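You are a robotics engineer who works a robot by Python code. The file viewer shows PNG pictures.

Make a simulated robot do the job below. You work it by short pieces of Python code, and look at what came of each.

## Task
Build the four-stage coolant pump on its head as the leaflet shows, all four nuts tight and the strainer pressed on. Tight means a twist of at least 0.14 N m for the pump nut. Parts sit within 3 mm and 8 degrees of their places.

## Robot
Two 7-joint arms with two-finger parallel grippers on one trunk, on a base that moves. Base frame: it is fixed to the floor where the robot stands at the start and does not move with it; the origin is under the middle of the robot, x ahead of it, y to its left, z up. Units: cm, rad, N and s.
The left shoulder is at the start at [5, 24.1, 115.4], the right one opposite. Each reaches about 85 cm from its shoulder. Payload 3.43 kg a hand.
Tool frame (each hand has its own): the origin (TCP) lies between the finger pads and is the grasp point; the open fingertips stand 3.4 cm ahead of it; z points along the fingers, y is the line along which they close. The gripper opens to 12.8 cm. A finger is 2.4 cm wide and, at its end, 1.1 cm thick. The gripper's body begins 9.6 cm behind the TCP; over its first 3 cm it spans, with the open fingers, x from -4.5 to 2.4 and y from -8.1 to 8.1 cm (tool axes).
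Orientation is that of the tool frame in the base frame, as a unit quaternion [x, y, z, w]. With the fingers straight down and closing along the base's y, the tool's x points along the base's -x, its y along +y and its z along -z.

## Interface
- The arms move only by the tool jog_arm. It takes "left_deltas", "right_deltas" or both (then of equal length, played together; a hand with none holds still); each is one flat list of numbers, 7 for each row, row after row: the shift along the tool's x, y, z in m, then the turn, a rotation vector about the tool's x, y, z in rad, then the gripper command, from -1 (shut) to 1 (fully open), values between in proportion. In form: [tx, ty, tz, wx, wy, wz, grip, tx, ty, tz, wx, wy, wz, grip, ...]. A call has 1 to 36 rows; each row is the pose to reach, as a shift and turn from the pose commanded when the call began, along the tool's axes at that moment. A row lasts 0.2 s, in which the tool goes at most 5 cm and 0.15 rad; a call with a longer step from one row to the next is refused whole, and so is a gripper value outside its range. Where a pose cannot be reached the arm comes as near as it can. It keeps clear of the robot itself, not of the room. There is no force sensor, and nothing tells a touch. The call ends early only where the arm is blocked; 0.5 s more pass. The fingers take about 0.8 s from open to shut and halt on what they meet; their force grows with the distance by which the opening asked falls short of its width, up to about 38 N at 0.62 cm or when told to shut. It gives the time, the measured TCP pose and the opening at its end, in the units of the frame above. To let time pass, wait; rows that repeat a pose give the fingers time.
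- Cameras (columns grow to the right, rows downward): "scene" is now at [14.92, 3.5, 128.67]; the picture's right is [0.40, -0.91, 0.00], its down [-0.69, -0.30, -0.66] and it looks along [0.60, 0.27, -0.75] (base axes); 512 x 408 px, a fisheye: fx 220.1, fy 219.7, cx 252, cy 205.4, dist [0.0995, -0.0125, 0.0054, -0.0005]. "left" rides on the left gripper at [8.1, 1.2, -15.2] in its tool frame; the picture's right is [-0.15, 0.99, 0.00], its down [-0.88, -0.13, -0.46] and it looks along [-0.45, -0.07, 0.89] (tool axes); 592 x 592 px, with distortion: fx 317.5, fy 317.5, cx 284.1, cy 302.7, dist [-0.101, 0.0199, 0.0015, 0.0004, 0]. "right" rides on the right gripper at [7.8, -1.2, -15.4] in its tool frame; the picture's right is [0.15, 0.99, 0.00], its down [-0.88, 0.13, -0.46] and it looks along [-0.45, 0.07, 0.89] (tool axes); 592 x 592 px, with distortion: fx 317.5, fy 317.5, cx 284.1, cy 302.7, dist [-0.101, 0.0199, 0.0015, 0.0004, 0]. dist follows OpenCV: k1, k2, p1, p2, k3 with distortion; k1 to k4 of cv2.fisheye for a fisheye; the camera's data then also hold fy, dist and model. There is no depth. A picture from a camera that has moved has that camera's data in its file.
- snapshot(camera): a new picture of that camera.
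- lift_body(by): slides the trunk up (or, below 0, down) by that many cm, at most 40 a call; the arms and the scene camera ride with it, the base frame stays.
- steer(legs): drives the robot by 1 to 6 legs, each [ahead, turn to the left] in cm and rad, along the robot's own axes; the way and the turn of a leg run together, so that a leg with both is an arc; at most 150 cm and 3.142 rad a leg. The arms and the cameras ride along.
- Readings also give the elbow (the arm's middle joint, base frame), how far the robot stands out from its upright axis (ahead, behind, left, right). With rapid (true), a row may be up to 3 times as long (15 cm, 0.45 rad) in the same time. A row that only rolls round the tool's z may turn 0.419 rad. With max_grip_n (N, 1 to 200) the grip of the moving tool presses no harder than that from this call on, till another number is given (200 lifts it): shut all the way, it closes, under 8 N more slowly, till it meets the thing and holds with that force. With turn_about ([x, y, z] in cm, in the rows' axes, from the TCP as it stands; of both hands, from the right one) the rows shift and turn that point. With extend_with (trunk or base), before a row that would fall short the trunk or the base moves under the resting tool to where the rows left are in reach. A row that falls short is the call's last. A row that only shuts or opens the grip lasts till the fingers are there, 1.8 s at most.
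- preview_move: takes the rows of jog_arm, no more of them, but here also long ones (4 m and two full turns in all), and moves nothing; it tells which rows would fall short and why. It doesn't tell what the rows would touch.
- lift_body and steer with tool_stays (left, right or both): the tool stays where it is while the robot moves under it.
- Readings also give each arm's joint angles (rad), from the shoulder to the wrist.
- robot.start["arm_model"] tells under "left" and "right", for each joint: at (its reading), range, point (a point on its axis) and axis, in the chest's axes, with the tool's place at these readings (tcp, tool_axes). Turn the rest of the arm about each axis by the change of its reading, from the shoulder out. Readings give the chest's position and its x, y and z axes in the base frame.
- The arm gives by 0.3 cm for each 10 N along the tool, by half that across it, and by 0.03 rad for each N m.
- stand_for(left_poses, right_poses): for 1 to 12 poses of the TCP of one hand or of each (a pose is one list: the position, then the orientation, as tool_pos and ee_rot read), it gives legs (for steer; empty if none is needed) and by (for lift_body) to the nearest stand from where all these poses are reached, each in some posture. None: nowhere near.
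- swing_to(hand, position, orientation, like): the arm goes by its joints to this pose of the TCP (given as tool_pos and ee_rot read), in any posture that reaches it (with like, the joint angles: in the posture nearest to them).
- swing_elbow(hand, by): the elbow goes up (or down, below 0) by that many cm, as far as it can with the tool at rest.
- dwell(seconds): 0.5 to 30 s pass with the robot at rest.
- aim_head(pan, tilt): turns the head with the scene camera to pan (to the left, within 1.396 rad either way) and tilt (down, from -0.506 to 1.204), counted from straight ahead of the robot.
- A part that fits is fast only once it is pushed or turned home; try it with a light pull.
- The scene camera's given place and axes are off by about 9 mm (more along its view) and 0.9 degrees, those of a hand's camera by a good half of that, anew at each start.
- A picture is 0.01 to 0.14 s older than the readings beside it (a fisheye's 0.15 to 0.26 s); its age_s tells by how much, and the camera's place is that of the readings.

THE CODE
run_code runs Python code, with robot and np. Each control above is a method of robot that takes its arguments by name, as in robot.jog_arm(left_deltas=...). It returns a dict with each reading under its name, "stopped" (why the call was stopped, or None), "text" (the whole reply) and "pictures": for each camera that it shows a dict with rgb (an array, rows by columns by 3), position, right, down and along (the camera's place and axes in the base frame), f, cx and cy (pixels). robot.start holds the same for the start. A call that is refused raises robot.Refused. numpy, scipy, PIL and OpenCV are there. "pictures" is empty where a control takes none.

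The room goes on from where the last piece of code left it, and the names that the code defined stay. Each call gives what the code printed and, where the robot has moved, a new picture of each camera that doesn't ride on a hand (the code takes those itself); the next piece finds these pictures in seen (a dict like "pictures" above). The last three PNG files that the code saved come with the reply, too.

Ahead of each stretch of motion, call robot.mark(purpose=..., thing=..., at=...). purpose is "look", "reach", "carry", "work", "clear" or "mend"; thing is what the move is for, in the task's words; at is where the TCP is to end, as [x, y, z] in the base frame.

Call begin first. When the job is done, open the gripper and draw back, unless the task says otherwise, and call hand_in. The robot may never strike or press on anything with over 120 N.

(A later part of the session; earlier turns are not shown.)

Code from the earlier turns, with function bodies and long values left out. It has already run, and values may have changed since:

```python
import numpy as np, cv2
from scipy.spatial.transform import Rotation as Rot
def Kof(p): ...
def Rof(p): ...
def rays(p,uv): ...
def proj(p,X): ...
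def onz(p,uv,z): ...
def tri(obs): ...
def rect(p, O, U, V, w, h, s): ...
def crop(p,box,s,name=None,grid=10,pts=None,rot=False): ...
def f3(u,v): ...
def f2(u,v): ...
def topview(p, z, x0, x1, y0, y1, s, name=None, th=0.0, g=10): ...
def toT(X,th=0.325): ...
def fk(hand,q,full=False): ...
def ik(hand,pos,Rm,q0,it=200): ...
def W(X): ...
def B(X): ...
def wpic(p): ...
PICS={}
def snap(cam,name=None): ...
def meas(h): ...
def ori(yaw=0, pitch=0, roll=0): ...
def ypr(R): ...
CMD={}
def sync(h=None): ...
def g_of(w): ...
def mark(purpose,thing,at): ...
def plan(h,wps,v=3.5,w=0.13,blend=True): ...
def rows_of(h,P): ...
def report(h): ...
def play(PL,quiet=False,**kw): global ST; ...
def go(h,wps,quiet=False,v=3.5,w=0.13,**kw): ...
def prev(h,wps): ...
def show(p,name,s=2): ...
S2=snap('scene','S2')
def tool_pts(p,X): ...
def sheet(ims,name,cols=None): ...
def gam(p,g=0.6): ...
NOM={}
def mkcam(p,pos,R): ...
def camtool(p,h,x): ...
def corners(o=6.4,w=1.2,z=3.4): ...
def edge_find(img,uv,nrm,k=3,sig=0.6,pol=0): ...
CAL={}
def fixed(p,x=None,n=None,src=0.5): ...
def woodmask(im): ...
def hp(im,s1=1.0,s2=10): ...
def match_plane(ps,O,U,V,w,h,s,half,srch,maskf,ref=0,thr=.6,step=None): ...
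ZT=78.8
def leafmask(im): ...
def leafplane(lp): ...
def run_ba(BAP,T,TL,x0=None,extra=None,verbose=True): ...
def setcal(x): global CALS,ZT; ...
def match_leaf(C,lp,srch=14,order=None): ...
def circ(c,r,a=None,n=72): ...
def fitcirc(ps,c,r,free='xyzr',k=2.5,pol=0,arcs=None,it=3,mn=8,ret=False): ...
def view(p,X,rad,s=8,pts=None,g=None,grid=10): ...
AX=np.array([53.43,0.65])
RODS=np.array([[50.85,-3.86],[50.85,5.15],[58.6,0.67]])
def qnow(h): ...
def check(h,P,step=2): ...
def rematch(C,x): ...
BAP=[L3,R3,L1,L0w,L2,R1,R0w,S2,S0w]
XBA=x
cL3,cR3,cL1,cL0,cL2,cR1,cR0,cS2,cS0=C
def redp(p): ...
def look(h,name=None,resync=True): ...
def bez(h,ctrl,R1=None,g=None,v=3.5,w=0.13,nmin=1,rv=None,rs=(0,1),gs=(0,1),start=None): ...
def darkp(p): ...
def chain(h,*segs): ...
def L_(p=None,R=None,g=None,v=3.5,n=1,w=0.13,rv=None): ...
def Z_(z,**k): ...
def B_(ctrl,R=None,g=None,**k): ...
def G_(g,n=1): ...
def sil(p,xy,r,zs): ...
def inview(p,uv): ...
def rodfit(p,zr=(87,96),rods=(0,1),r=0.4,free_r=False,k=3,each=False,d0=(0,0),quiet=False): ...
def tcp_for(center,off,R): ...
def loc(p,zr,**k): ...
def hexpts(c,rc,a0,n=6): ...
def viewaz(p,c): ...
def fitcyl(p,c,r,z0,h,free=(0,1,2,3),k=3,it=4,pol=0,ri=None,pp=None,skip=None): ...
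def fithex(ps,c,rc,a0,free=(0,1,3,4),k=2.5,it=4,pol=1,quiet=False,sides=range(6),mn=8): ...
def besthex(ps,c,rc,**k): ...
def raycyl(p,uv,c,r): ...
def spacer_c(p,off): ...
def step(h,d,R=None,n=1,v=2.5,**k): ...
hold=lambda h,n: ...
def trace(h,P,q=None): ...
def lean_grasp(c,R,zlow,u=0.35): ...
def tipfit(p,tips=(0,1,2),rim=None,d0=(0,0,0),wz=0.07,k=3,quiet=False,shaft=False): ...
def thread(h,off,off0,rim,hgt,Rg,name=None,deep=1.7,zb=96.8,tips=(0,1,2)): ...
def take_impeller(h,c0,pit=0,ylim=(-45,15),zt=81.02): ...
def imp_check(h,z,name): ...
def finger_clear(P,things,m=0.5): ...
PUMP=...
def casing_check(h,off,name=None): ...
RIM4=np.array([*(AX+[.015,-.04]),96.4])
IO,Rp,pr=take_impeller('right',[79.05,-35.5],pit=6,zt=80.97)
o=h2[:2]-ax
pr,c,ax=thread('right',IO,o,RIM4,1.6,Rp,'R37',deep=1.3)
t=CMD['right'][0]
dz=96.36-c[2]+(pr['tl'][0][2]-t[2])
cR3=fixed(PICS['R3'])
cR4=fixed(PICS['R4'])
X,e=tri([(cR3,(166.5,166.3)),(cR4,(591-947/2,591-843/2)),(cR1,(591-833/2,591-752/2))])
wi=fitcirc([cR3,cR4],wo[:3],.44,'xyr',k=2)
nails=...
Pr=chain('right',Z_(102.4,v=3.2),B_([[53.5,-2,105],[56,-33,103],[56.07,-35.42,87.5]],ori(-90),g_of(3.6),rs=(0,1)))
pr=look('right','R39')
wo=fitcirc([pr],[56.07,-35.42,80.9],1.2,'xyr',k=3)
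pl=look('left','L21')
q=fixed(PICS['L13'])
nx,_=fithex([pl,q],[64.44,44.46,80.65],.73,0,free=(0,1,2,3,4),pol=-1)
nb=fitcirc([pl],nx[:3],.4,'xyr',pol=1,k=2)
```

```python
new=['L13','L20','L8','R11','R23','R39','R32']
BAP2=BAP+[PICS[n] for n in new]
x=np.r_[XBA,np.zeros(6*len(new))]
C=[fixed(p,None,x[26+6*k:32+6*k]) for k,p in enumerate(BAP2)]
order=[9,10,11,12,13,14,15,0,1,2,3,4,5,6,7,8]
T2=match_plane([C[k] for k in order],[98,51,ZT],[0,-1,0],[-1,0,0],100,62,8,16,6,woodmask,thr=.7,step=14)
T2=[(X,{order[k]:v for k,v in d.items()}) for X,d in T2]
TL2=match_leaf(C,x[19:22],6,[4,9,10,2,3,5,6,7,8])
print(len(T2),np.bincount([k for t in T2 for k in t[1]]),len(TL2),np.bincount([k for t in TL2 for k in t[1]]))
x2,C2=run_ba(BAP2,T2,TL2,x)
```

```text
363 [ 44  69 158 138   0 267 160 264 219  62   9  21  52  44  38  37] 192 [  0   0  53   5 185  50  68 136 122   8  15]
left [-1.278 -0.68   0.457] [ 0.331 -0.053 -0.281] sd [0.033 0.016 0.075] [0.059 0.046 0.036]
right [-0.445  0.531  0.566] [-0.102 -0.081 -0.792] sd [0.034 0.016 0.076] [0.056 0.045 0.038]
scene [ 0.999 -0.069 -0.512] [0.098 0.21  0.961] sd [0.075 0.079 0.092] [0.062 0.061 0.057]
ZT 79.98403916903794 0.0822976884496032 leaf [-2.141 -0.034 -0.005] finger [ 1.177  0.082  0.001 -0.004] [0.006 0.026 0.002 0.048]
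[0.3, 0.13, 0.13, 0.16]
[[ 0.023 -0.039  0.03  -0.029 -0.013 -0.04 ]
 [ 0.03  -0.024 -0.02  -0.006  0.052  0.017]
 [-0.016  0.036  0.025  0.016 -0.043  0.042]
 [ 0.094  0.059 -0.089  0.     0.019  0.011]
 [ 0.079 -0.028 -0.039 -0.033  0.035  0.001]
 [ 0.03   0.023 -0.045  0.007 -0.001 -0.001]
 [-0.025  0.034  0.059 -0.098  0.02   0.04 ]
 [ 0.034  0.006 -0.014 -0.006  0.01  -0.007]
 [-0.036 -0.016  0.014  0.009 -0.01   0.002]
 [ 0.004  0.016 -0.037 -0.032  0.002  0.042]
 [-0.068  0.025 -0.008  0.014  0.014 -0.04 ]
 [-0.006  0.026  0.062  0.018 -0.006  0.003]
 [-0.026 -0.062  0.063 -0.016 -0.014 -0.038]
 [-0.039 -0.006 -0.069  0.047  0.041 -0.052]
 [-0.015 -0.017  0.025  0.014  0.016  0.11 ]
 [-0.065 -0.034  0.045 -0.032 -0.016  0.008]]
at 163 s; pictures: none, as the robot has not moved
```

```python
pr=look('right'); wo=fitcirc([pr],[56.05,-35.4,80.9],1.18,'xyr',k=2)
pl=look('left'); nx=besthex([pl],[64.47,44.6,80.65],.74,pol=-1)
tr=np.array([wo[0],wo[1],83.95]); tl_=np.array([nx[0],nx[1],83.56]); Rn=ori(60+nx[4])
play({'right':chain('right',L_(tr+[0,0,1.1],ori(-90),g_of(3.4),n=2),L_(tr,n=2)),'left':chain('left',L_(tl_+[0,0,1.1],Rn,g_of(2.6),n=2),L_(tl_,n=2))})
pr=look('right',None,False); t,R=pr['tl']; wo=fitcirc([pr],wo[:3],1.18,'xyr',k=2); print('washer in tool',R.T@(wo[:3]-t))
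pl=look('left',None,False); t,R=pl['tl']; nx=besthex([pl],nx[:3],.74,pol=-1); print('nut in tool',R.T@(nx[:3]-t),ypr(R))
sheet([view(pr,wo[:3],3,8,[circ(wo[:3],wo[3],n=36)]),view(pl,nx[:3],3,8,[hexpts(nx[:3],nx[3],nx[4])])],'a.png')
```

```text
circ [ 56.04  -35.387  80.9     1.167] med res 0.21 90
  hex [64.457 44.633 80.65   0.727  0.196] res 0.12
right t 164.4 at [ 55.993 -35.299  83.95 ] ypr [-89.69   -0.027  -0.16 ] err [-0.047  0.088  0.   ] rot err [0.027 0.16  0.31 ] open 3.44 q [1.862, 1.075, -2.192, 1.878, -1.545, 1.189, -0.822]
left t 164.4 at [64.52  44.557 83.48 ] ypr [60.219  0.234  0.104] err [ 0.063 -0.076 -0.08 ] rot err [ 0.255 -0.026  0.023] open 2.63 q [1.538, 1.061, -1.792, 1.257, -1.515, 1.326, -1.899]
  circ [ 56.058 -35.38   80.9     1.177] med res 0.18 90
washer in tool [-0.009 -0.003  3.066]
  hex [64.445 44.577 80.65   0.721  0.461] res 0.13
nut in tool [0.029 0.049 2.822] [60.216  0.183  0.075]
at 164 s; pictures: scene, a.png
```

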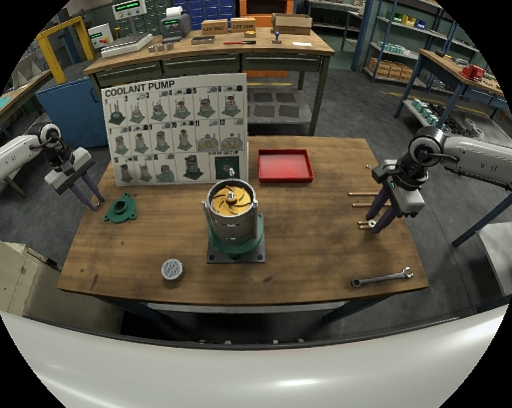

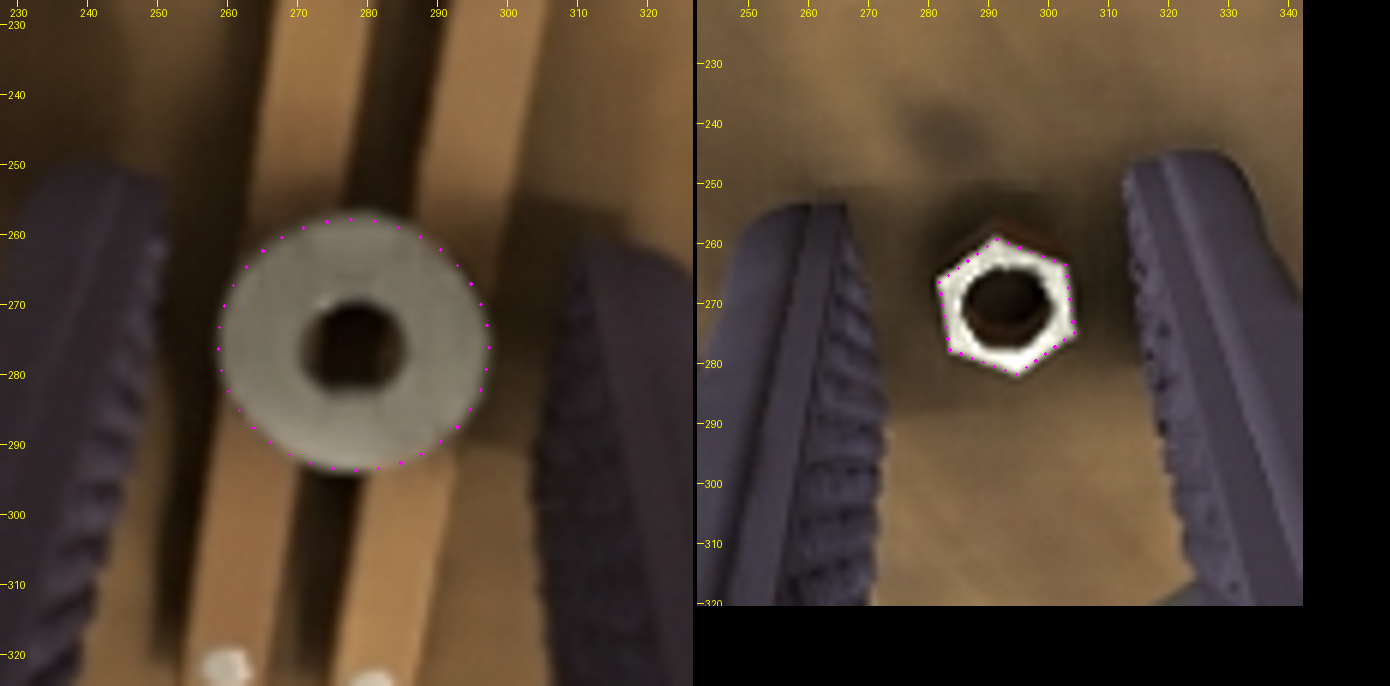

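```python
play({'right':chain('right',G_(g_of(1.4))),'left':chain('left',G_(g_of(0.5)))},max_grip_n=10)
pr=look('right'); t,R=pr['tl']; wo=fitcirc([pr],wo[:3],1.18,'xy',k=2,arcs=[[(-140,-40),(40,140)]]); WO=R.T@(wo[:3]-t); print(WO)
pl=look('left'); t2,R2=pl['tl']; nb=fitcirc([pl],nx[:3],.44,'xyr',pol=1,k=2); NO=R2.T@(nb[:3]-t2); print(NO)
tp=tcp_for([53.56,0.68,98.25],WO,ori(0))
Pr=chain('right',B_([t+[0,0,17],[54,-12,110],tp+[0,0,1.6]],ori(0),rs=(.1,1)),L_(tp,n=2))
print(finger_clear(Pr[:-2],PUMP))
mark('carry','washer',tp)
play({'right':Pr})
pr=look('right','R40'); t,R=pr['tl']; dd=tipfit(pr,rim=RIM4,d0=(.1,.03,0)); ax=AX+dd[:2]; c=t+R@WO
w2=fitcirc([pr],c,1.18,'xy',k=2,arcs=[[(-50,50),(130,230)]]); print('off',w2[:2]-ax,c[:2]-ax,c[2]-dd[2])
view(pr,c,3,10,[circ(w2[:3],1.18,n=36),circ([*ax,97.68+dd[2]],.31,n=24)]).rotate(180).save('a.png')
```

```text
right t 166.0 at [ 55.993 -35.299  83.95 ] ypr [-89.69   -0.027  -0.16 ] err [-0.047  0.088  0.   ] rot err [0.027 0.16  0.31 ] open 2.31 q [1.862, 1.075, -2.192, 1.878, -1.545, 1.189, -0.822]
left t 166.0 at [64.526 44.544 83.47 ] ypr [60.219  0.234  0.104] err [ 0.069 -0.089 -0.09 ] rot err [ 0.255 -0.026  0.023] open 1.26 q [1.538, 1.059, -1.792, 1.257, -1.513, 1.326, -1.899]
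  circ [ 56.088 -35.361  80.9     1.18 ] med res 0.27 61
[0.009 0.026 3.07 ]
  circ [64.51  44.549 80.65   0.442] med res 0.12 90
[ 0.011 -0.01   2.811]
1.93
right t 169.9 at [ 53.456   0.622 101.35 ] ypr [-0.021 -0.358 -0.057] err [-0.113 -0.032  0.03 ] rot err [-0.057  0.358 -0.021] open 2.31 q [1.969, 0.14, -1.717, 1.611, -1.175, 1.473, -1.719]
  tips d [ 0.118  0.026 -0.015] res 0.11 125 -> axis [53.548  0.676]
  circ [53.526  0.554 98.285  1.18 ] med res 0.34 55
off [-0.022 -0.122] [-0.057 -0.068] 98.2996861697303
at 170 s; pictures: scene, a.png
```

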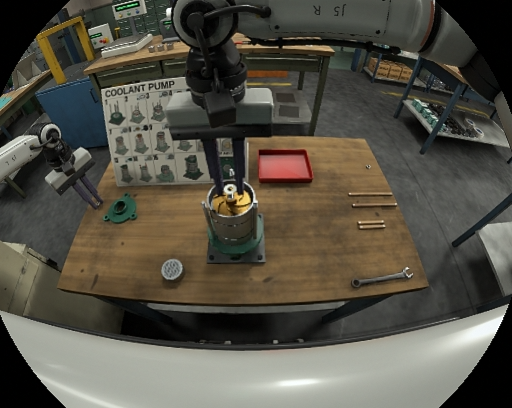

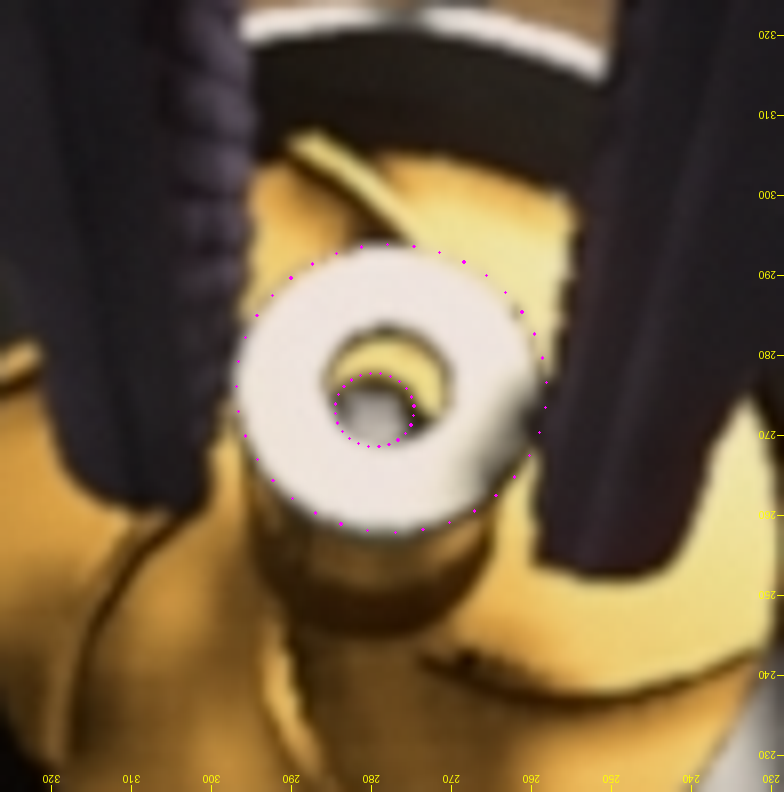

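```python
def washer_off(name=None):
    p=look('right',name); t,R=p['tl']; dd=tipfit(p,rim=RIM4,d0=(.1,.03,0),quiet=True); ax=AX+dd[:2]; c=t+R@WO
    w=fitcirc([p],c,.47,'xyr',k=1.5,pol=1); print('off',w[:2]-ax,'top z',c[2]-dd[2],'in tool',R.T@(w[:3]-t)); return p,w,w[:2]-ax,c[2]-dd[2]
pr,w,o,z=washer_off()
for k in range(3):
    step('right',[-o[0]*.8,-o[1]*.8,-0.2 if k==0 else 0],ori(0),quiet=True)
    pr,w,o,z=washer_off()
    if np.hypot(*o)<.075: break
else: raise RuntimeError('not centred')
c=CMD['right'][0]+[-o[0]*.6,-o[1]*.6,0]
play({'right':chain('right',L_(c-[0,0,.35]),L_(c-[0,0,z-97.1],n=2))})
pr,w,o,z=washer_off('R41')
view(pr,w[:3],3,10,[circ(w[:3],1.18,n=36)]).rotate(180).save('a.png')
```

```text
circ [53.519  0.576 98.285  0.506] med res 0.1 90
off [-0.028 -0.1  ] top z 98.29912738138427 in tool [-0.019 -0.005  3.07 ]
  circ [53.594  0.657 98.011  0.514] med res 0.08 86
off [ 0.041 -0.003] top z 98.09420416337265 in tool [-0.007 -0.001  3.07 ]
right t 171.4 at [ 53.444   0.71  100.2  ] ypr [0.092 0.264 0.188] err [-0.102  0.052  0.113] rot err [0.157 0.043 0.064] open 2.31 q [1.955, 0.138, -1.731, 1.628, -1.201, 1.45, -1.703]
  circ [53.593  0.731 97.138  0.493] med res 0.12 73
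off [0.013 0.007] top z 97.18322270385721 in tool [-0.025 -0.004  3.07 ]
at 171 s; pictures: scene, a.png
```

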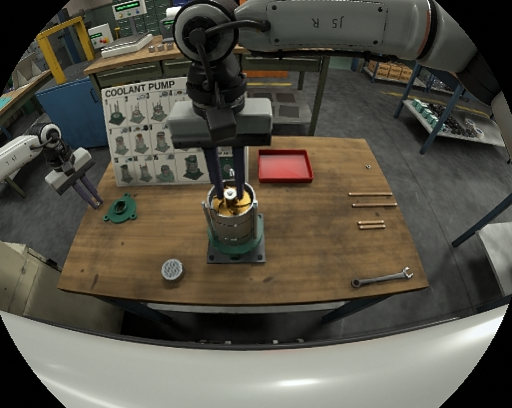

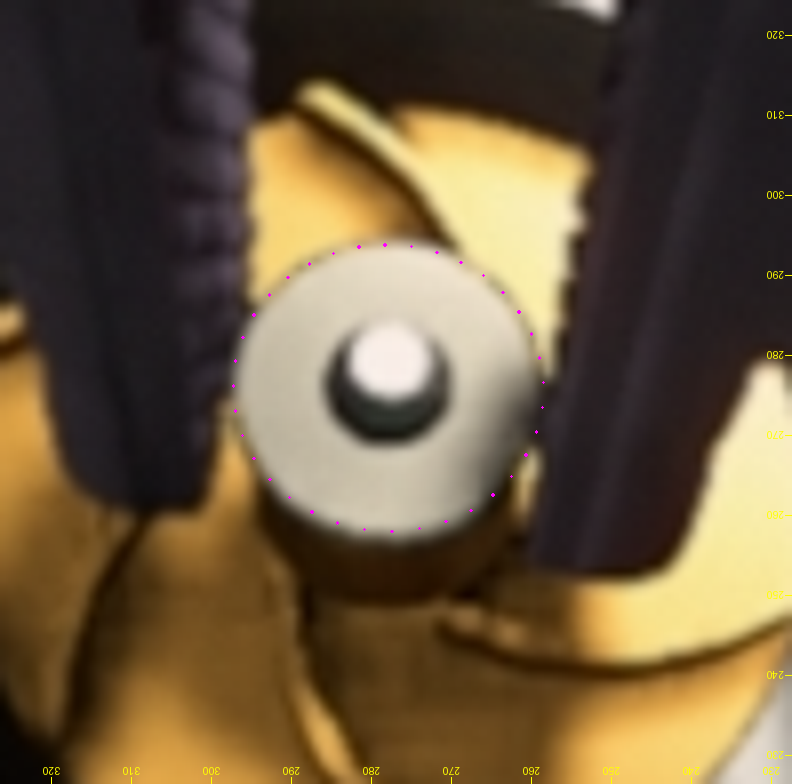

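```python
step('right',[0,0,-(z-96.6)],n=2)
mark('clear','washer',[53.5,0.7,102.4])
play({'right':chain('right',G_(g_of(3.3)))})
pr=look('right','R42',False); dd=tipfit(pr,rim=RIM4,d0=(.1,.03,0)); ax=AX+dd[:2]
w=fitcirc([pr],[*ax,96.6],1.18,'xyr',k=2); print('washer off',w[:2]-ax)
S=fixed(snap('scene','S3'))
def boxpts(t,R,lo,hi,n=12):
    o=[]
    for a in range(3):
        b,c=[i for i in range(3) if i!=a]
        for u in (lo[b],hi[b]):
            for v in (lo[c],hi[c]):
                X=np.zeros((n,3)); X[:,a]=np.linspace(lo[a],hi[a],n); X[:,b]=u; X[:,c]=v; o.append(X)
    return t+np.vstack(o)@R.T
tl_,Rl_=meas('left'); tr,Rr=meas('right')
sheet([view(pr,w[:3],3,8,[circ(w[:3],w[3],n=36)]).rotate(180),view(S,tl_+[0,0,12],14,8,[boxpts(tl_,Rl_,[-4.5,-8.1,-12.6],[2.4,8.1,-9.6])],g=.7),view(S,tr+[0,0,12],14,8,[boxpts(tr,Rr,[-4.5,-8.1,-12.6],[2.4,8.1,-9.6])],g=.7),view(fixed(S2),PICS['L2']['tool'][0]-12*PICS['L2']['tool'][1][:,2],14,8,[boxpts(*PICS['L2']['tool'],[-4.5,-8.1,-12.6],[2.4,8.1,-9.6])],g=.7)],'a.png',2)
```

```text
right t 172.2 at [53.498  0.776 99.57 ] ypr [0.092 0.264 0.188] err [-0.052  0.047 -0.055] rot err [0.088 0.057 0.024] open 2.31 q [1.944, 0.138, -1.738, 1.632, -1.21, 1.44, -1.7]
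right t 172.7 at [53.492  0.789 99.55 ] ypr [0.092 0.245 0.075] err [-0.058  0.06  -0.075] rot err [-0.025  0.076  0.023] open 3.35 q [1.944, 0.138, -1.738, 1.634, -1.21, 1.44, -1.7]
  tips d [ 0.145  0.071 -0.035] res 0.12 122 -> axis [53.575  0.721]
  circ [53.52   0.715 96.6    1.137] med res 0.21 86
washer off [-0.056 -0.006]
at 173 s; pictures: scene, a.png
```

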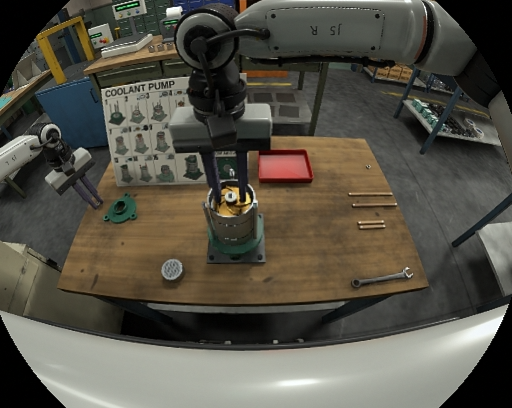

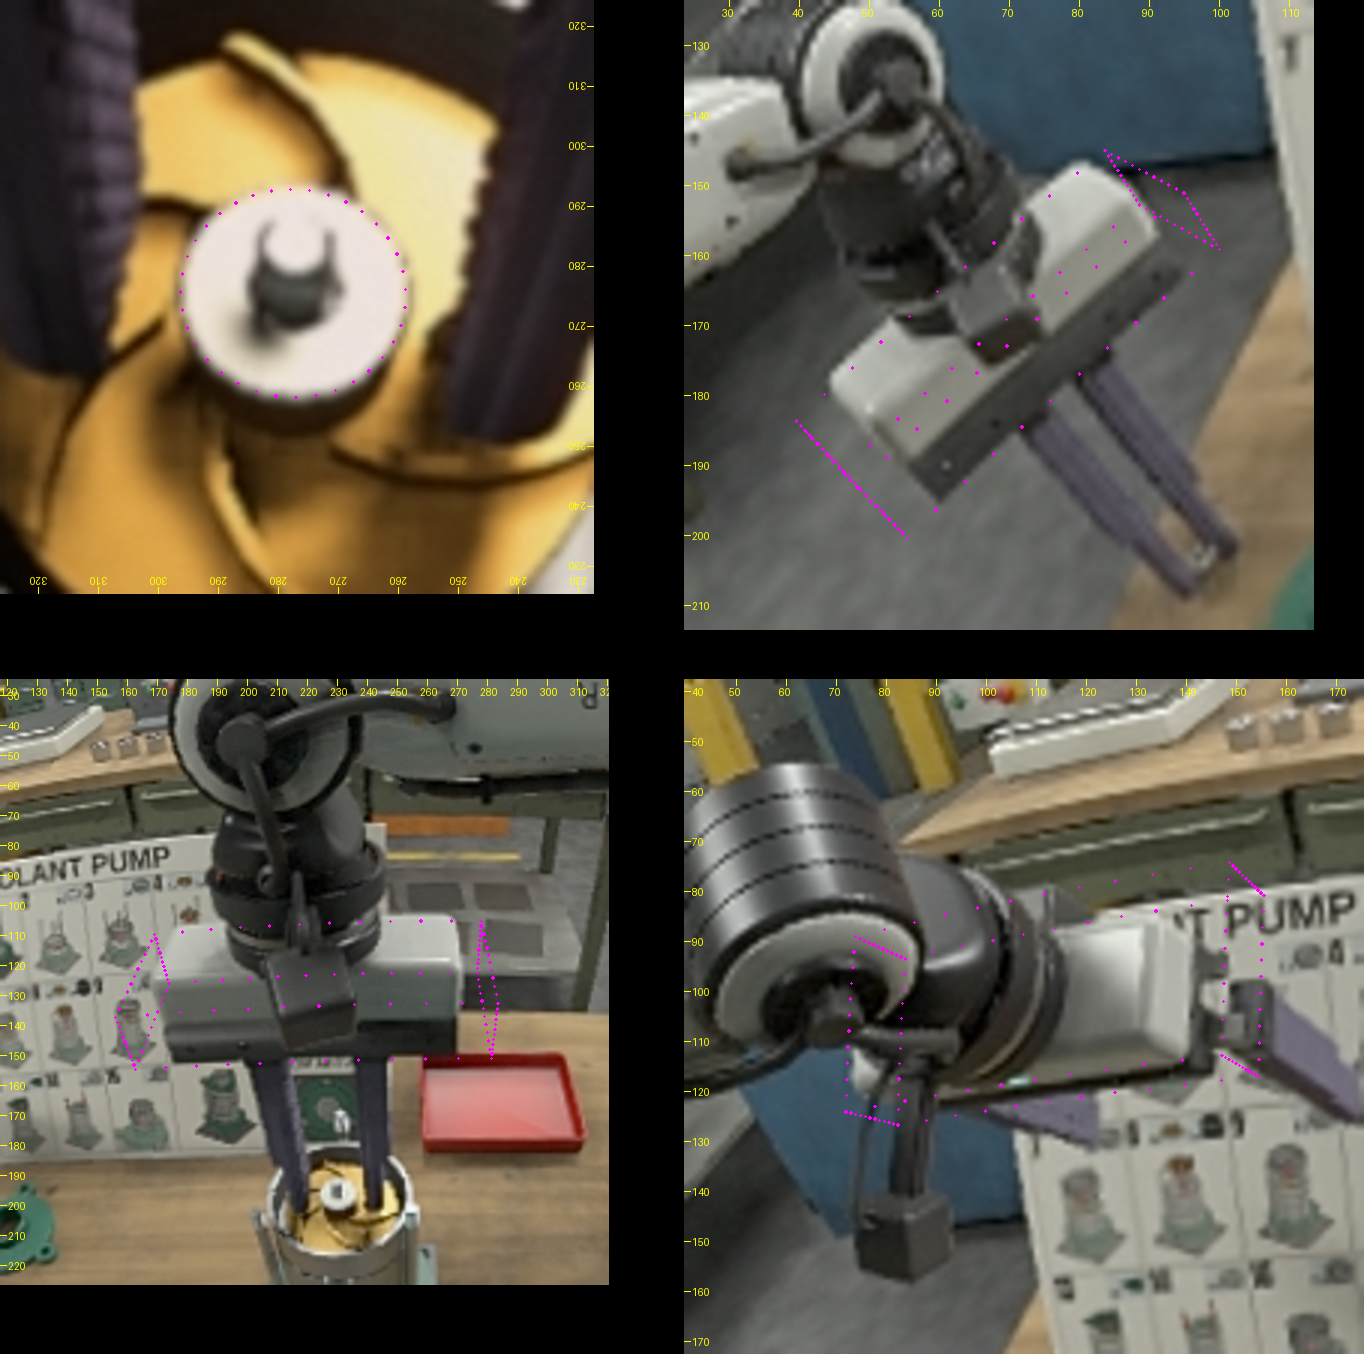

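```python
qs=[fixed(PICS[n]) for n in ('R8','R10','L15','L14')]
n0=onz(qs[2],[(288,310)],80.65)[0]
n2=besthex(qs,n0,.74,pol=-1)
HAND=[([-2.45,-6.9,-15],[2.45,6.9,-9.6]),([-4.5,-2.5,-15],[0,2.5,-9.6]),([-4,-4,-24],[4,4,-14]),([2,-2.2,-19],[7,2.2,-15])]
def clear(h,P,things):
    worst=99; cy=0.5 if h=='left' else -0.7
    for p,R,g in P:
        o=(g+1)*3.2; Q=(np.array([a for a,_ in things])-p)@R; rr=np.array([r for _,r in things])
        for lo,hi in HAND+[([-1.2,o,0.3],[1.2,o+1.15,3.4]),([-1.2,-o-1.15,0.3],[1.2,-o,3.4]),([-1.2,o,-9.6],[1.2,o+1.9,.3]),([-1.2,-o-1.9,-9.6],[1.2,-o,.3]),([5.2,cy-2.4,-19],[10,cy+2.4,-13.6])]:
            worst=min(worst,(np.linalg.norm(np.maximum(0,np.maximum(np.array(lo)-Q,Q-hi)),axis=1)-rr).min())
    return round(float(worst),2)
PUMP=[([*r,z],.4) for r in RODS for z in np.arange(86,98.1,.5)]+[([*AX,97.3],.4)]+[(a,0) for z in np.arange(86,96.5,1.3) for a in circ([*AX,z],4.5,n=36)]+[(a,0) for a in circ([*AX,85],6.4,n=36)]
for yaw in (n2[4]+60*k for k in range(-4,2)):
    g=np.array([n2[0],n2[1],83.55]); R=ori(yaw); P=[(g+[0,0,dz],R,g_of(2.6)) for dz in (0,2,4,8,12,16)]
    Pp=chain('right',Z_(102.4),L_(g+[0,0,18],rv=[0,0,-np.radians(yaw)]),L_(g))
    print(round(yaw),clear('right',P,PUMP),trace('right',Pp))
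```

```text
hex [64.282 -0.857 80.65   0.768 17.107] res 0.34
-223 0.35 (array([ 1.904, -0.171, -2.46 ,  1.189, -0.76 ,  0.93 ,  1.668]), np.float64(0.0010608387058921908))
-163 0.39 (array([ 1.816, -0.082, -2.282,  1.189, -1.001,  1.03 ,  0.719]), np.float64(0.001037827823075287))
-103 -0.4 (array([ 1.732, -0.02 , -2.129,  1.189, -1.184,  1.125, -0.272]), np.float64(0.0010086103585439565))
-43 -0.4 (array([ 1.658,  0.02 , -2.001,  1.189, -1.322,  1.208, -1.29 ]), np.float64(0.0009811620667703443))
17 0.58 (array([ 1.593,  0.046, -1.893,  1.189, -1.431,  1.279, -2.322]), np.float64(0.0018725532383103306))
77 -0.4 (array([ 1.619,  0.006, -1.755,  1.324, -1.474,  1.566, -2.982]), np.float64(12.929256755207952))
at 173 s; pictures: none, as the robot has not moved
```

```python
for q in qs: 
    a=besthex([q],[64.28,-.86,80.65],.74,pol=-1)
yaw=a[4]
def clear2(h,p,R,o,things):
    Q=(np.array([a for a,_ in things])-p)@R; rr=np.array([r for _,r in things]); cy=0.5 if h=='left' else -0.7
    for lo,hi in HAND+[([5.2,cy-2.4,-19],[10,cy+2.4,-13.6]),([-1.2,-o-1.9,-9.6],[1.2,o+1.9,3.4])]:
        d=np.linalg.norm(np.maximum(0,np.maximum(np.array(lo)-Q,Q-hi)),axis=1)-rr; i=d.argmin(); print(lo,hi,round(d[i],2),np.round(things[i][0],1))
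for y in (20,27): print(y); clear2('right',np.array([64.28,-.86,83.55]),ori(y),1.3,PUMP)
# outline of the camera housing, from the head pictures
for nm,Sx,(t,R) in (('a',fixed(S2),PICS['L2']['tool']),):
    view(Sx,t+R@[7,0.5,-16],6,10,[boxpts(t,R,[5.2,-1.9,-19],[10,2.9,-13.6]),[t+R@(NOM['left'][0]+CAL['left'][:3])]],g=.5).save('a.png')
view(S,tr+Rr@[7,-0.7,-16],6,10,[boxpts(tr,Rr,[5.2,-3.1,-19],[10,1.7,-13.6]),[tr+Rr@(NOM['right'][0]+CAL['right'][:3])]],g=.5).save('b.png')
```

```text
hex [64.399 -0.858 80.65   0.767 18.421] res 0.1
  hex [64.274 -0.828 80.65   0.762 17.292] res 0.09
  hex [64.225 -0.856 80.65   0.759 15.025] res 0.07
  hex [64.308 -0.9   80.65   0.772 18.311] res 0.08
20
[-2.45, -6.9, -15] [2.45, 6.9, -9.6] 1.96 [58.6  0.7 93.5]
[-4.5, -2.5, -15] [0, 2.5, -9.6] 4.49 [58.6  0.7 93.5]
[-4, -4, -24] [4, 4, -14] 0.41 [58.6  0.7 98. ]
[2, -2.2, -19] [7, 2.2, -15] 0.9 [58.6  0.7 98. ]
[5.2, -3.0999999999999996, -19] [10, 1.7, -13.6] 0.75 [55.  -3.6 96.4]
[-1.2, -3.2, -9.6] [1.2, 3.2, 3.4] 2.33 [59.7  1.8 85. ]
27
[-2.45, -6.9, -15] [2.45, 6.9, -9.6] 1.52 [58.6  0.7 93.5]
[-4.5, -2.5, -15] [0, 2.5, -9.6] 4.2 [58.6  0.7 93.5]
[-4, -4, -24] [4, 4, -14] -0.03 [58.6  0.7 98. ]
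[2, -2.2, -19] [7, 2.2, -15] 1.43 [58.6  0.7 98. ]
[5.2, -3.0999999999999996, -19] [10, 1.7, -13.6] 0.75 [55.7 -3.2 96.4]
[-1.2, -3.2, -9.6] [1.2, 3.2, 3.4] 2.05 [59.7  1.8 85. ]
at 173 s; pictures: a.png, b.png
```

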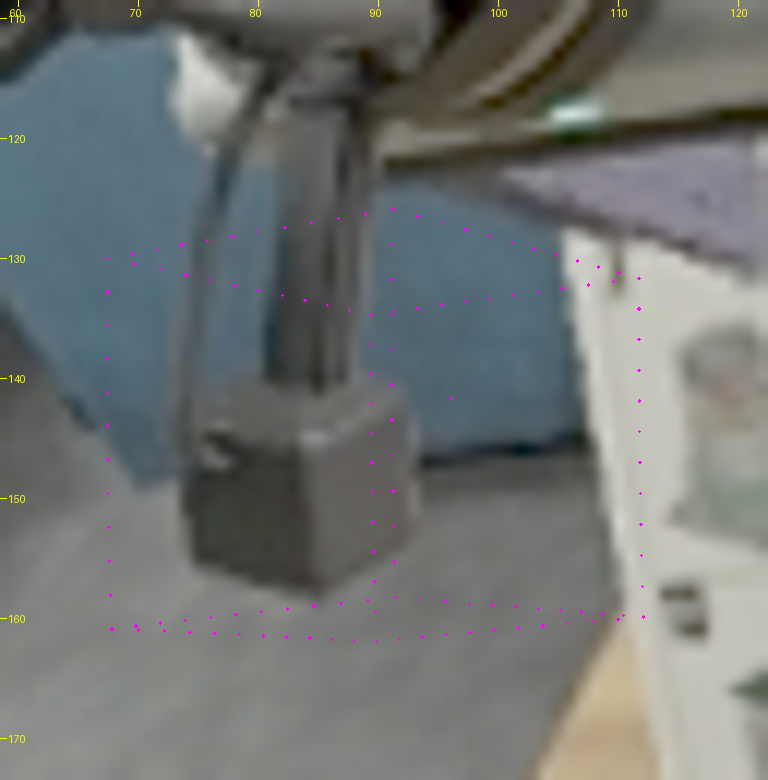

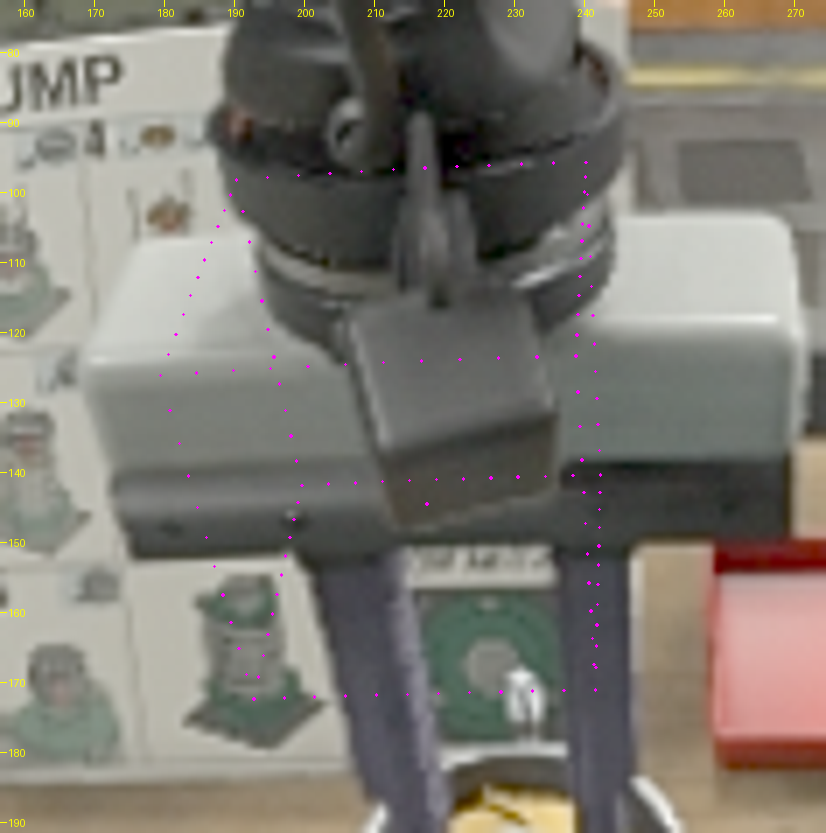

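```python
HAND=[([-2.45,-6.9,-15],[2.45,6.9,-9.6]),([-4.5,-2.5,-15],[0,2.5,-9.6]),([-3.2,-3.2,-24],[3.2,3.2,-14]),([2,-2.2,-19],[7,2.2,-15.5])]
Rn=ori(17.3); g=np.array([64.32,-.85,83.56])
mark('reach','nut',g)
Pr=chain('right',Z_(102.4,v=3),B_([[56,0.4,104.5],[64.4,-.85,106],[64.35,-.85,97]],Rn,g_of(2.7)),L_(g+[0,0,3.5],v=3))
print(np.array([a[0] for a in Pr]).round(1).tolist(),clear('right',Pr[1:],PUMP))
assert clear('right',Pr[1:],PUMP)>.6
play({'right':Pr})
pr=look('right','R43'); n2=besthex([pr],[64.32,-.85,80.65],.75,pol=-1); show(pr,'r.png',2)
```

```text
[[53.5, 0.7, 102.4], [55.5, 0.4, 103.5], [58.1, 0.1, 104.0], [61.0, -0.3, 103.5], [63.2, -0.7, 101.7], [64.1, -0.8, 99.3], [64.4, -0.8, 97.0], [64.3, -0.8, 94.5], [64.3, -0.8, 92.0], [64.3, -0.8, 89.5], [64.3, -0.8, 87.1]] 1.96
right t 175.3 at [64.152 -0.833 86.97 ] ypr [17.31  -0.073  0.144] err [-0.168  0.017 -0.09 ] rot err [0.116 0.113 0.01 ] open 2.74 q [1.648, 0.061, -1.859, 1.215, -1.393, 1.333, -2.323]
  hex [64.445 -0.862 80.65   0.739 17.36 ] res 0.1
at 175 s; pictures: scene, r.png
```

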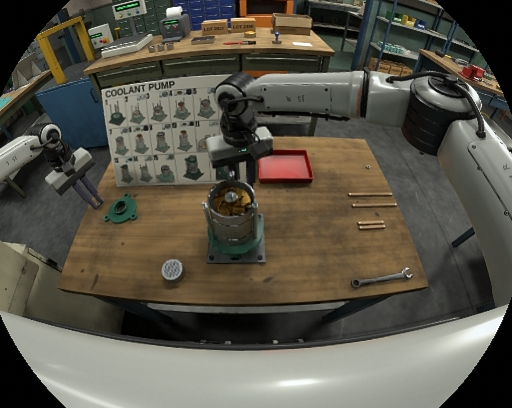

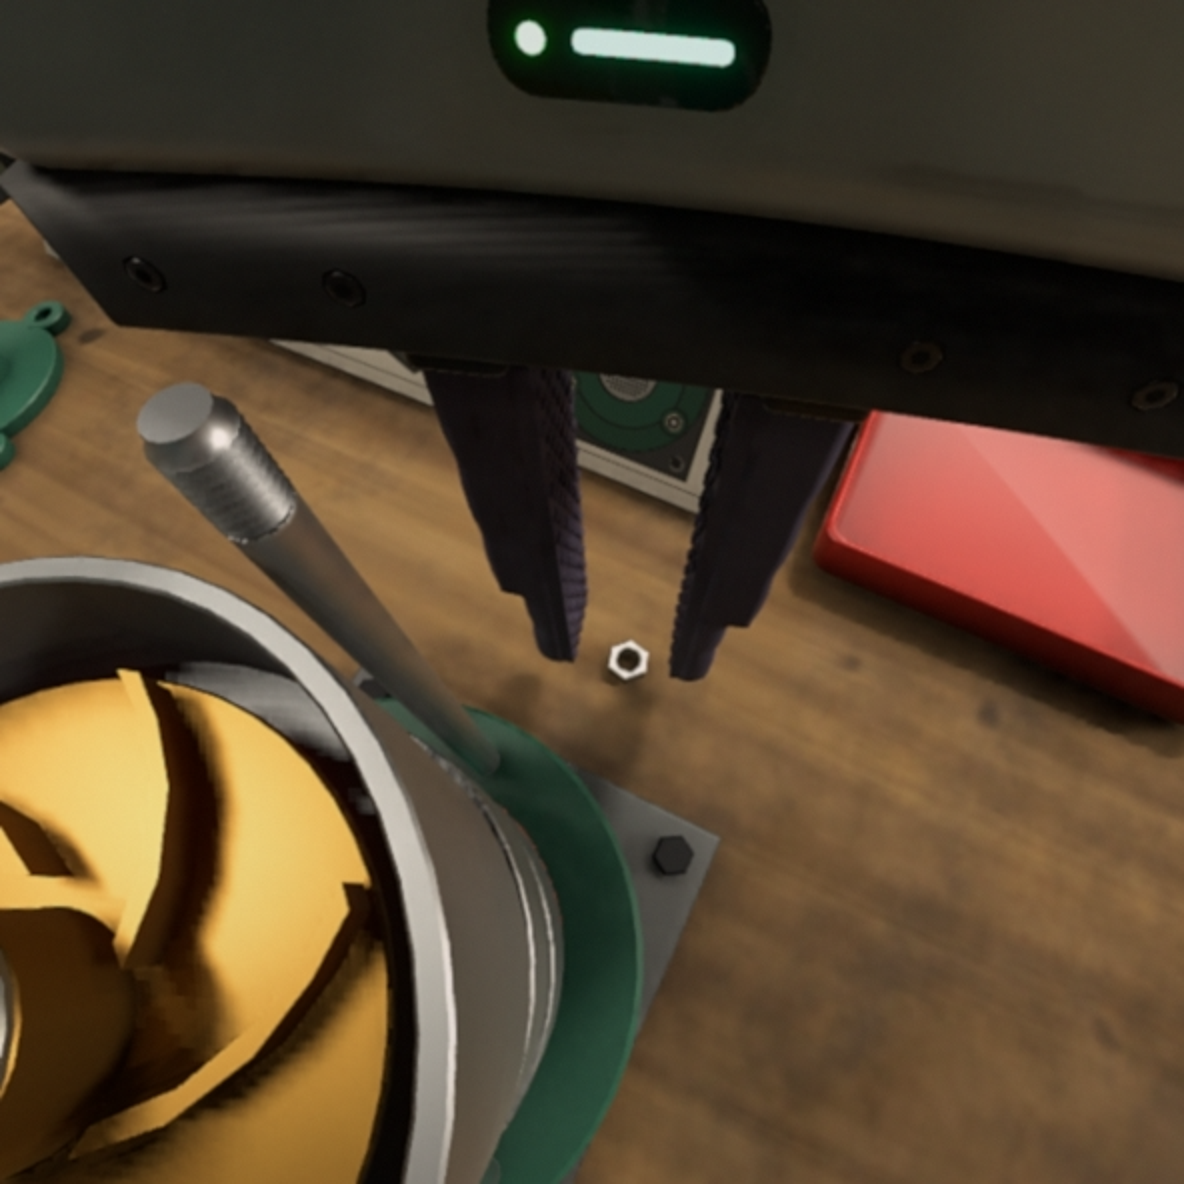

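```python
g=np.array([n2[0]-0.02,n2[1],83.58])
play({'right':chain('right',L_(g+[0,0,1.1],ori(n2[4]),g_of(2.6),n=2),L_(g,n=2))})
pr=look('right',None,False); t,R=pr['tl']; n2=besthex([pr],n2[:3],.74,pol=-1); o=R.T@(n2[:3]-t); print('nut in tool',o,ypr(R))
if abs(o[0])<.2 and abs(o[1])<.3 and o[2]<3.05:
    play({'right':chain('right',G_(g_of(0.5)))},max_grip_n=10)
    pr=look('right','R44'); t,R=pr['tl']; nb=fitcirc([pr],n2[:3],.42,'xyr',pol=1,k=2); NR=R.T@(nb[:3]-t); print(NR)
view(pr,n2[:3],3,8,[hexpts(n2[:3],n2[3],n2[4])]).save('a.png')
```

```text
right t 176.5 at [64.285 -0.783 83.69 ] ypr [17.311 -0.182  0.18 ] err [-0.14   0.079  0.11 ] rot err [ 0.118  0.227 -0.05 ] open 2.74 q [1.587, 0.042, -1.885, 1.169, -1.428, 1.29, -2.34]
  hex [64.379 -0.775 80.65   0.74  17.918] res 0.11
nut in tool [ 0.018 -0.038  3.013] [17.292 -0.123  0.138]
right t 178.1 at [64.394 -0.958 83.7  ] ypr [17.346 -0.073  0.145] err [-0.031 -0.096  0.12 ] rot err [ 0.116  0.113 -0.014] open 1.27 q [1.587, 0.045, -1.885, 1.173, -1.428, 1.288, -2.339]
  circ [64.477 -0.861 80.65   0.413] med res 0.12 86
[-0.034 -0.002  3.037]
at 178 s; pictures: scene, a.png
```

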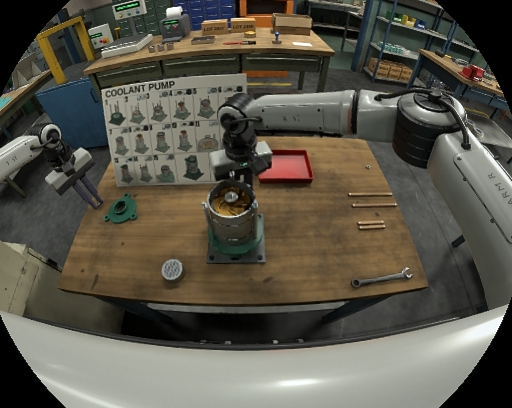

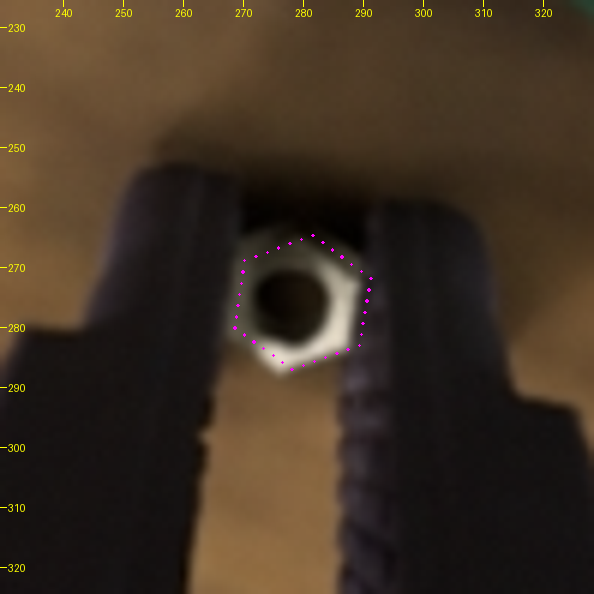

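```python
pl=look('left'); t,R=pl['tl']; y0=ypr(R)[0]
YA=245
tp=tcp_for([53.45,0.7,98.05+0.65],NO,ori(YA)); print(tp)
rvl=Rot.from_matrix(R.T@ori(YA-120)).as_rotvec()
Pl=chain('left',B_([t+[0,0,14],[57,26,104],[55,12,104.5]],ori(YA-70),w=.14),B_([[54,5,104.7],tp+[0,0,1.5]],ori(YA),w=.14),L_(tp,n=2))
tr=CMD['right'][0]
Pr=chain('right',L_(tr+[0.3,0,4],v=2),B_([tr+[1,-1,12],[62,-14,99],[57,-21,98]],ori(0),rs=(.3,1)))
print(clear('right',Pr,PUMP),clear('left',Pl[:-2],PUMP),len(Pr),len(Pl)); check('left',Pl)
LEAF=[([71.3+(z-80)*0.55,y,z],0) for z in np.arange(80,106.1,2) for y in np.arange(-2.6,40.5,2.15)]
print(clear('left',Pl,LEAF),clear('right',Pr,LEAF))
for a,b in zip(Pr+[Pr[-1]]*20,Pl): print(a[0].round(0),b[0].round(0),round(ypr(b[1])[0]),end=' | ')
print(robot.preview_move(left_deltas=rows_of('left',Pl))['text'])
```

```text
[ 53.454   0.686 101.511]
1.29 1.92 12 26
left rows 26 worst 0.0 q [ 2.048  0.313 -1.803  1.765 -1.136  1.42   2.5  ]
6.94 5.49
[65. -1. 85.] [64. 44. 86.] 68 | [65. -1. 86.] [64. 44. 88.] 76 | [65. -1. 88.] [64. 43. 91.] 83 | [65. -2. 90.] [63. 41. 93.] 91 | [65. -3. 92.] [62. 39. 95.] 98 | [64. -5. 94.] [62. 37. 97.] 106 | [63. -8. 96.] [61. 34. 99.] 114 | [ 62. -11.  97.] [ 60.  31. 100.] 121 | [ 61. -14.  98.] [ 59.  28. 101.] 129 | [ 60. -17.  98.] [ 58.  25. 102.] 137 | [ 58. -19.  98.] [ 57.  22. 103.] 144 | [ 57. -21.  98.] [ 56.  20. 104.] 152 | [ 57. -21.  98.] [ 56.  17. 104.] 160 | [ 57. -21.  98.] [ 55.  14. 104.] 167 | [ 57. -21.  98.] [ 55.  12. 104.] 175 | [ 57. -21.  98.] [ 55.  11. 105.] -177 | [ 57. -21.  98.] [ 55.  10. 105.] -169 | [ 57. -21.  98.] [ 54.   8. 104.] -162 | [ 57. -21.  98.] [ 54.   7. 104.] -154 | [ 57. -21.  98.] [ 54.   6. 104.] -146 | [ 57. -21.  98.] [ 54.   4. 104.] -138 | [ 57. -21.  98.] [ 54.   3. 104.]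 -131 | [ 57. -21.  98.] [ 54.   2. 103.] -123 | [ 57. -21.  98.] [ 53.   1. 103.] -115 | [ 57. -21.  98.] [ 53.   1. 102.] -115 | [ 57. -21.  98.] [ 53.   1. 102.] -115 | left hand would fall short: row 24, 25, 26 (row 24: joint 6, 7 at its end (1 is at the shoulder); short by 0.1 cm and 0.646 rad; another posture of the arm reaches the last pose; with extend_with the robot looks for a place from which the rows are in reach)
at 178 s; pictures: scene
```

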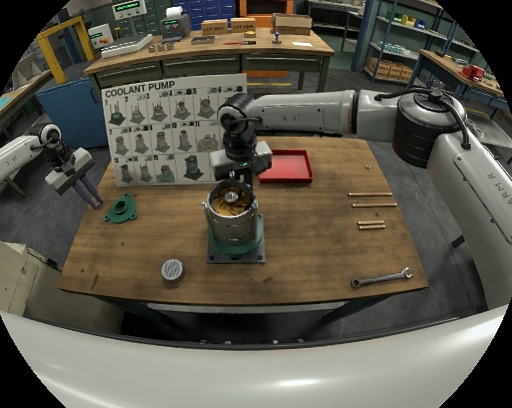

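```python
def rows_of(h,P):
    p0,R0=CMD[h]; o=[]; last=np.zeros(3)
    for p,R,g in P:
        rv=Rot.from_matrix(R0.T@R).as_rotvec(); a=np.linalg.norm(rv)
        if a>1e-6: rv=min((rv*(a+2*np.pi*k)/a for k in(-1,0,1)),key=lambda v:np.linalg.norm(v-last))
        last=rv; o+=list(R0.T@(p-p0)/100)+list(rv)+[float(np.clip(g,-1,1))]
    return [float(x) for x in o]
pv=robot.preview_move(left_deltas=rows_of('left',Pl))['text']; print(pv)
if 'every row' in pv:
    mark('carry','pump nut',tp)
    play({'left':Pl,'right':Pr})
    pl=look('left','L22'); t,R=pl['tl']; dd=tipfit(pl,rim=RIM4,d0=(0,0,0)); ax=AX+dd[:2]; c=t+R@NO
    nb=fitcirc([pl],c,.44,'xyr',pol=1,k=1.5); print('off',nb[:2]-ax,c[:2]-ax,'z',c[2]-dd[2],R.T@(nb[:3]-t))
    view(pl,c,6,12,[pl['dbg'],circ(nb[:3],nb[3],n=24),circ([*ax,97.68+dd[2]],.31,n=24)]).rotate(180).save('a.png')
    show(snap('right'),'r.png',1)
```

```text
every row is in reach
left t 183.7 at [ 53.554   0.662 101.52 ] ypr [-114.746    0.008   -0.162] err [ 0.1   -0.024  0.009] rot err [0.061 0.15  0.254] open 1.26 q [2.072, 0.3, -1.829, 1.754, -1.112, 1.403, 2.487]
right t 183.7 at [ 56.987 -21.041  97.78 ] ypr [ 0.206 -0.207  0.151] err [-0.013 -0.041 -0.22 ] rot err [0.151 0.207 0.205] open 1.27 q [1.951, 0.761, -1.847, 1.878, -1.309, 1.484, -2.077]
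  tips d [ 0.057  0.066 -0.054] res 0.24 105 -> axis [53.487  0.716]
  circ [53.66   0.58  98.711  0.472] med res 0.38 76
off [ 0.172 -0.136] [ 0.088 -0.114] z 98.76493823178575 [0.027 0.076 2.811]
at 184 s; pictures: scene, a.png, r.png
```

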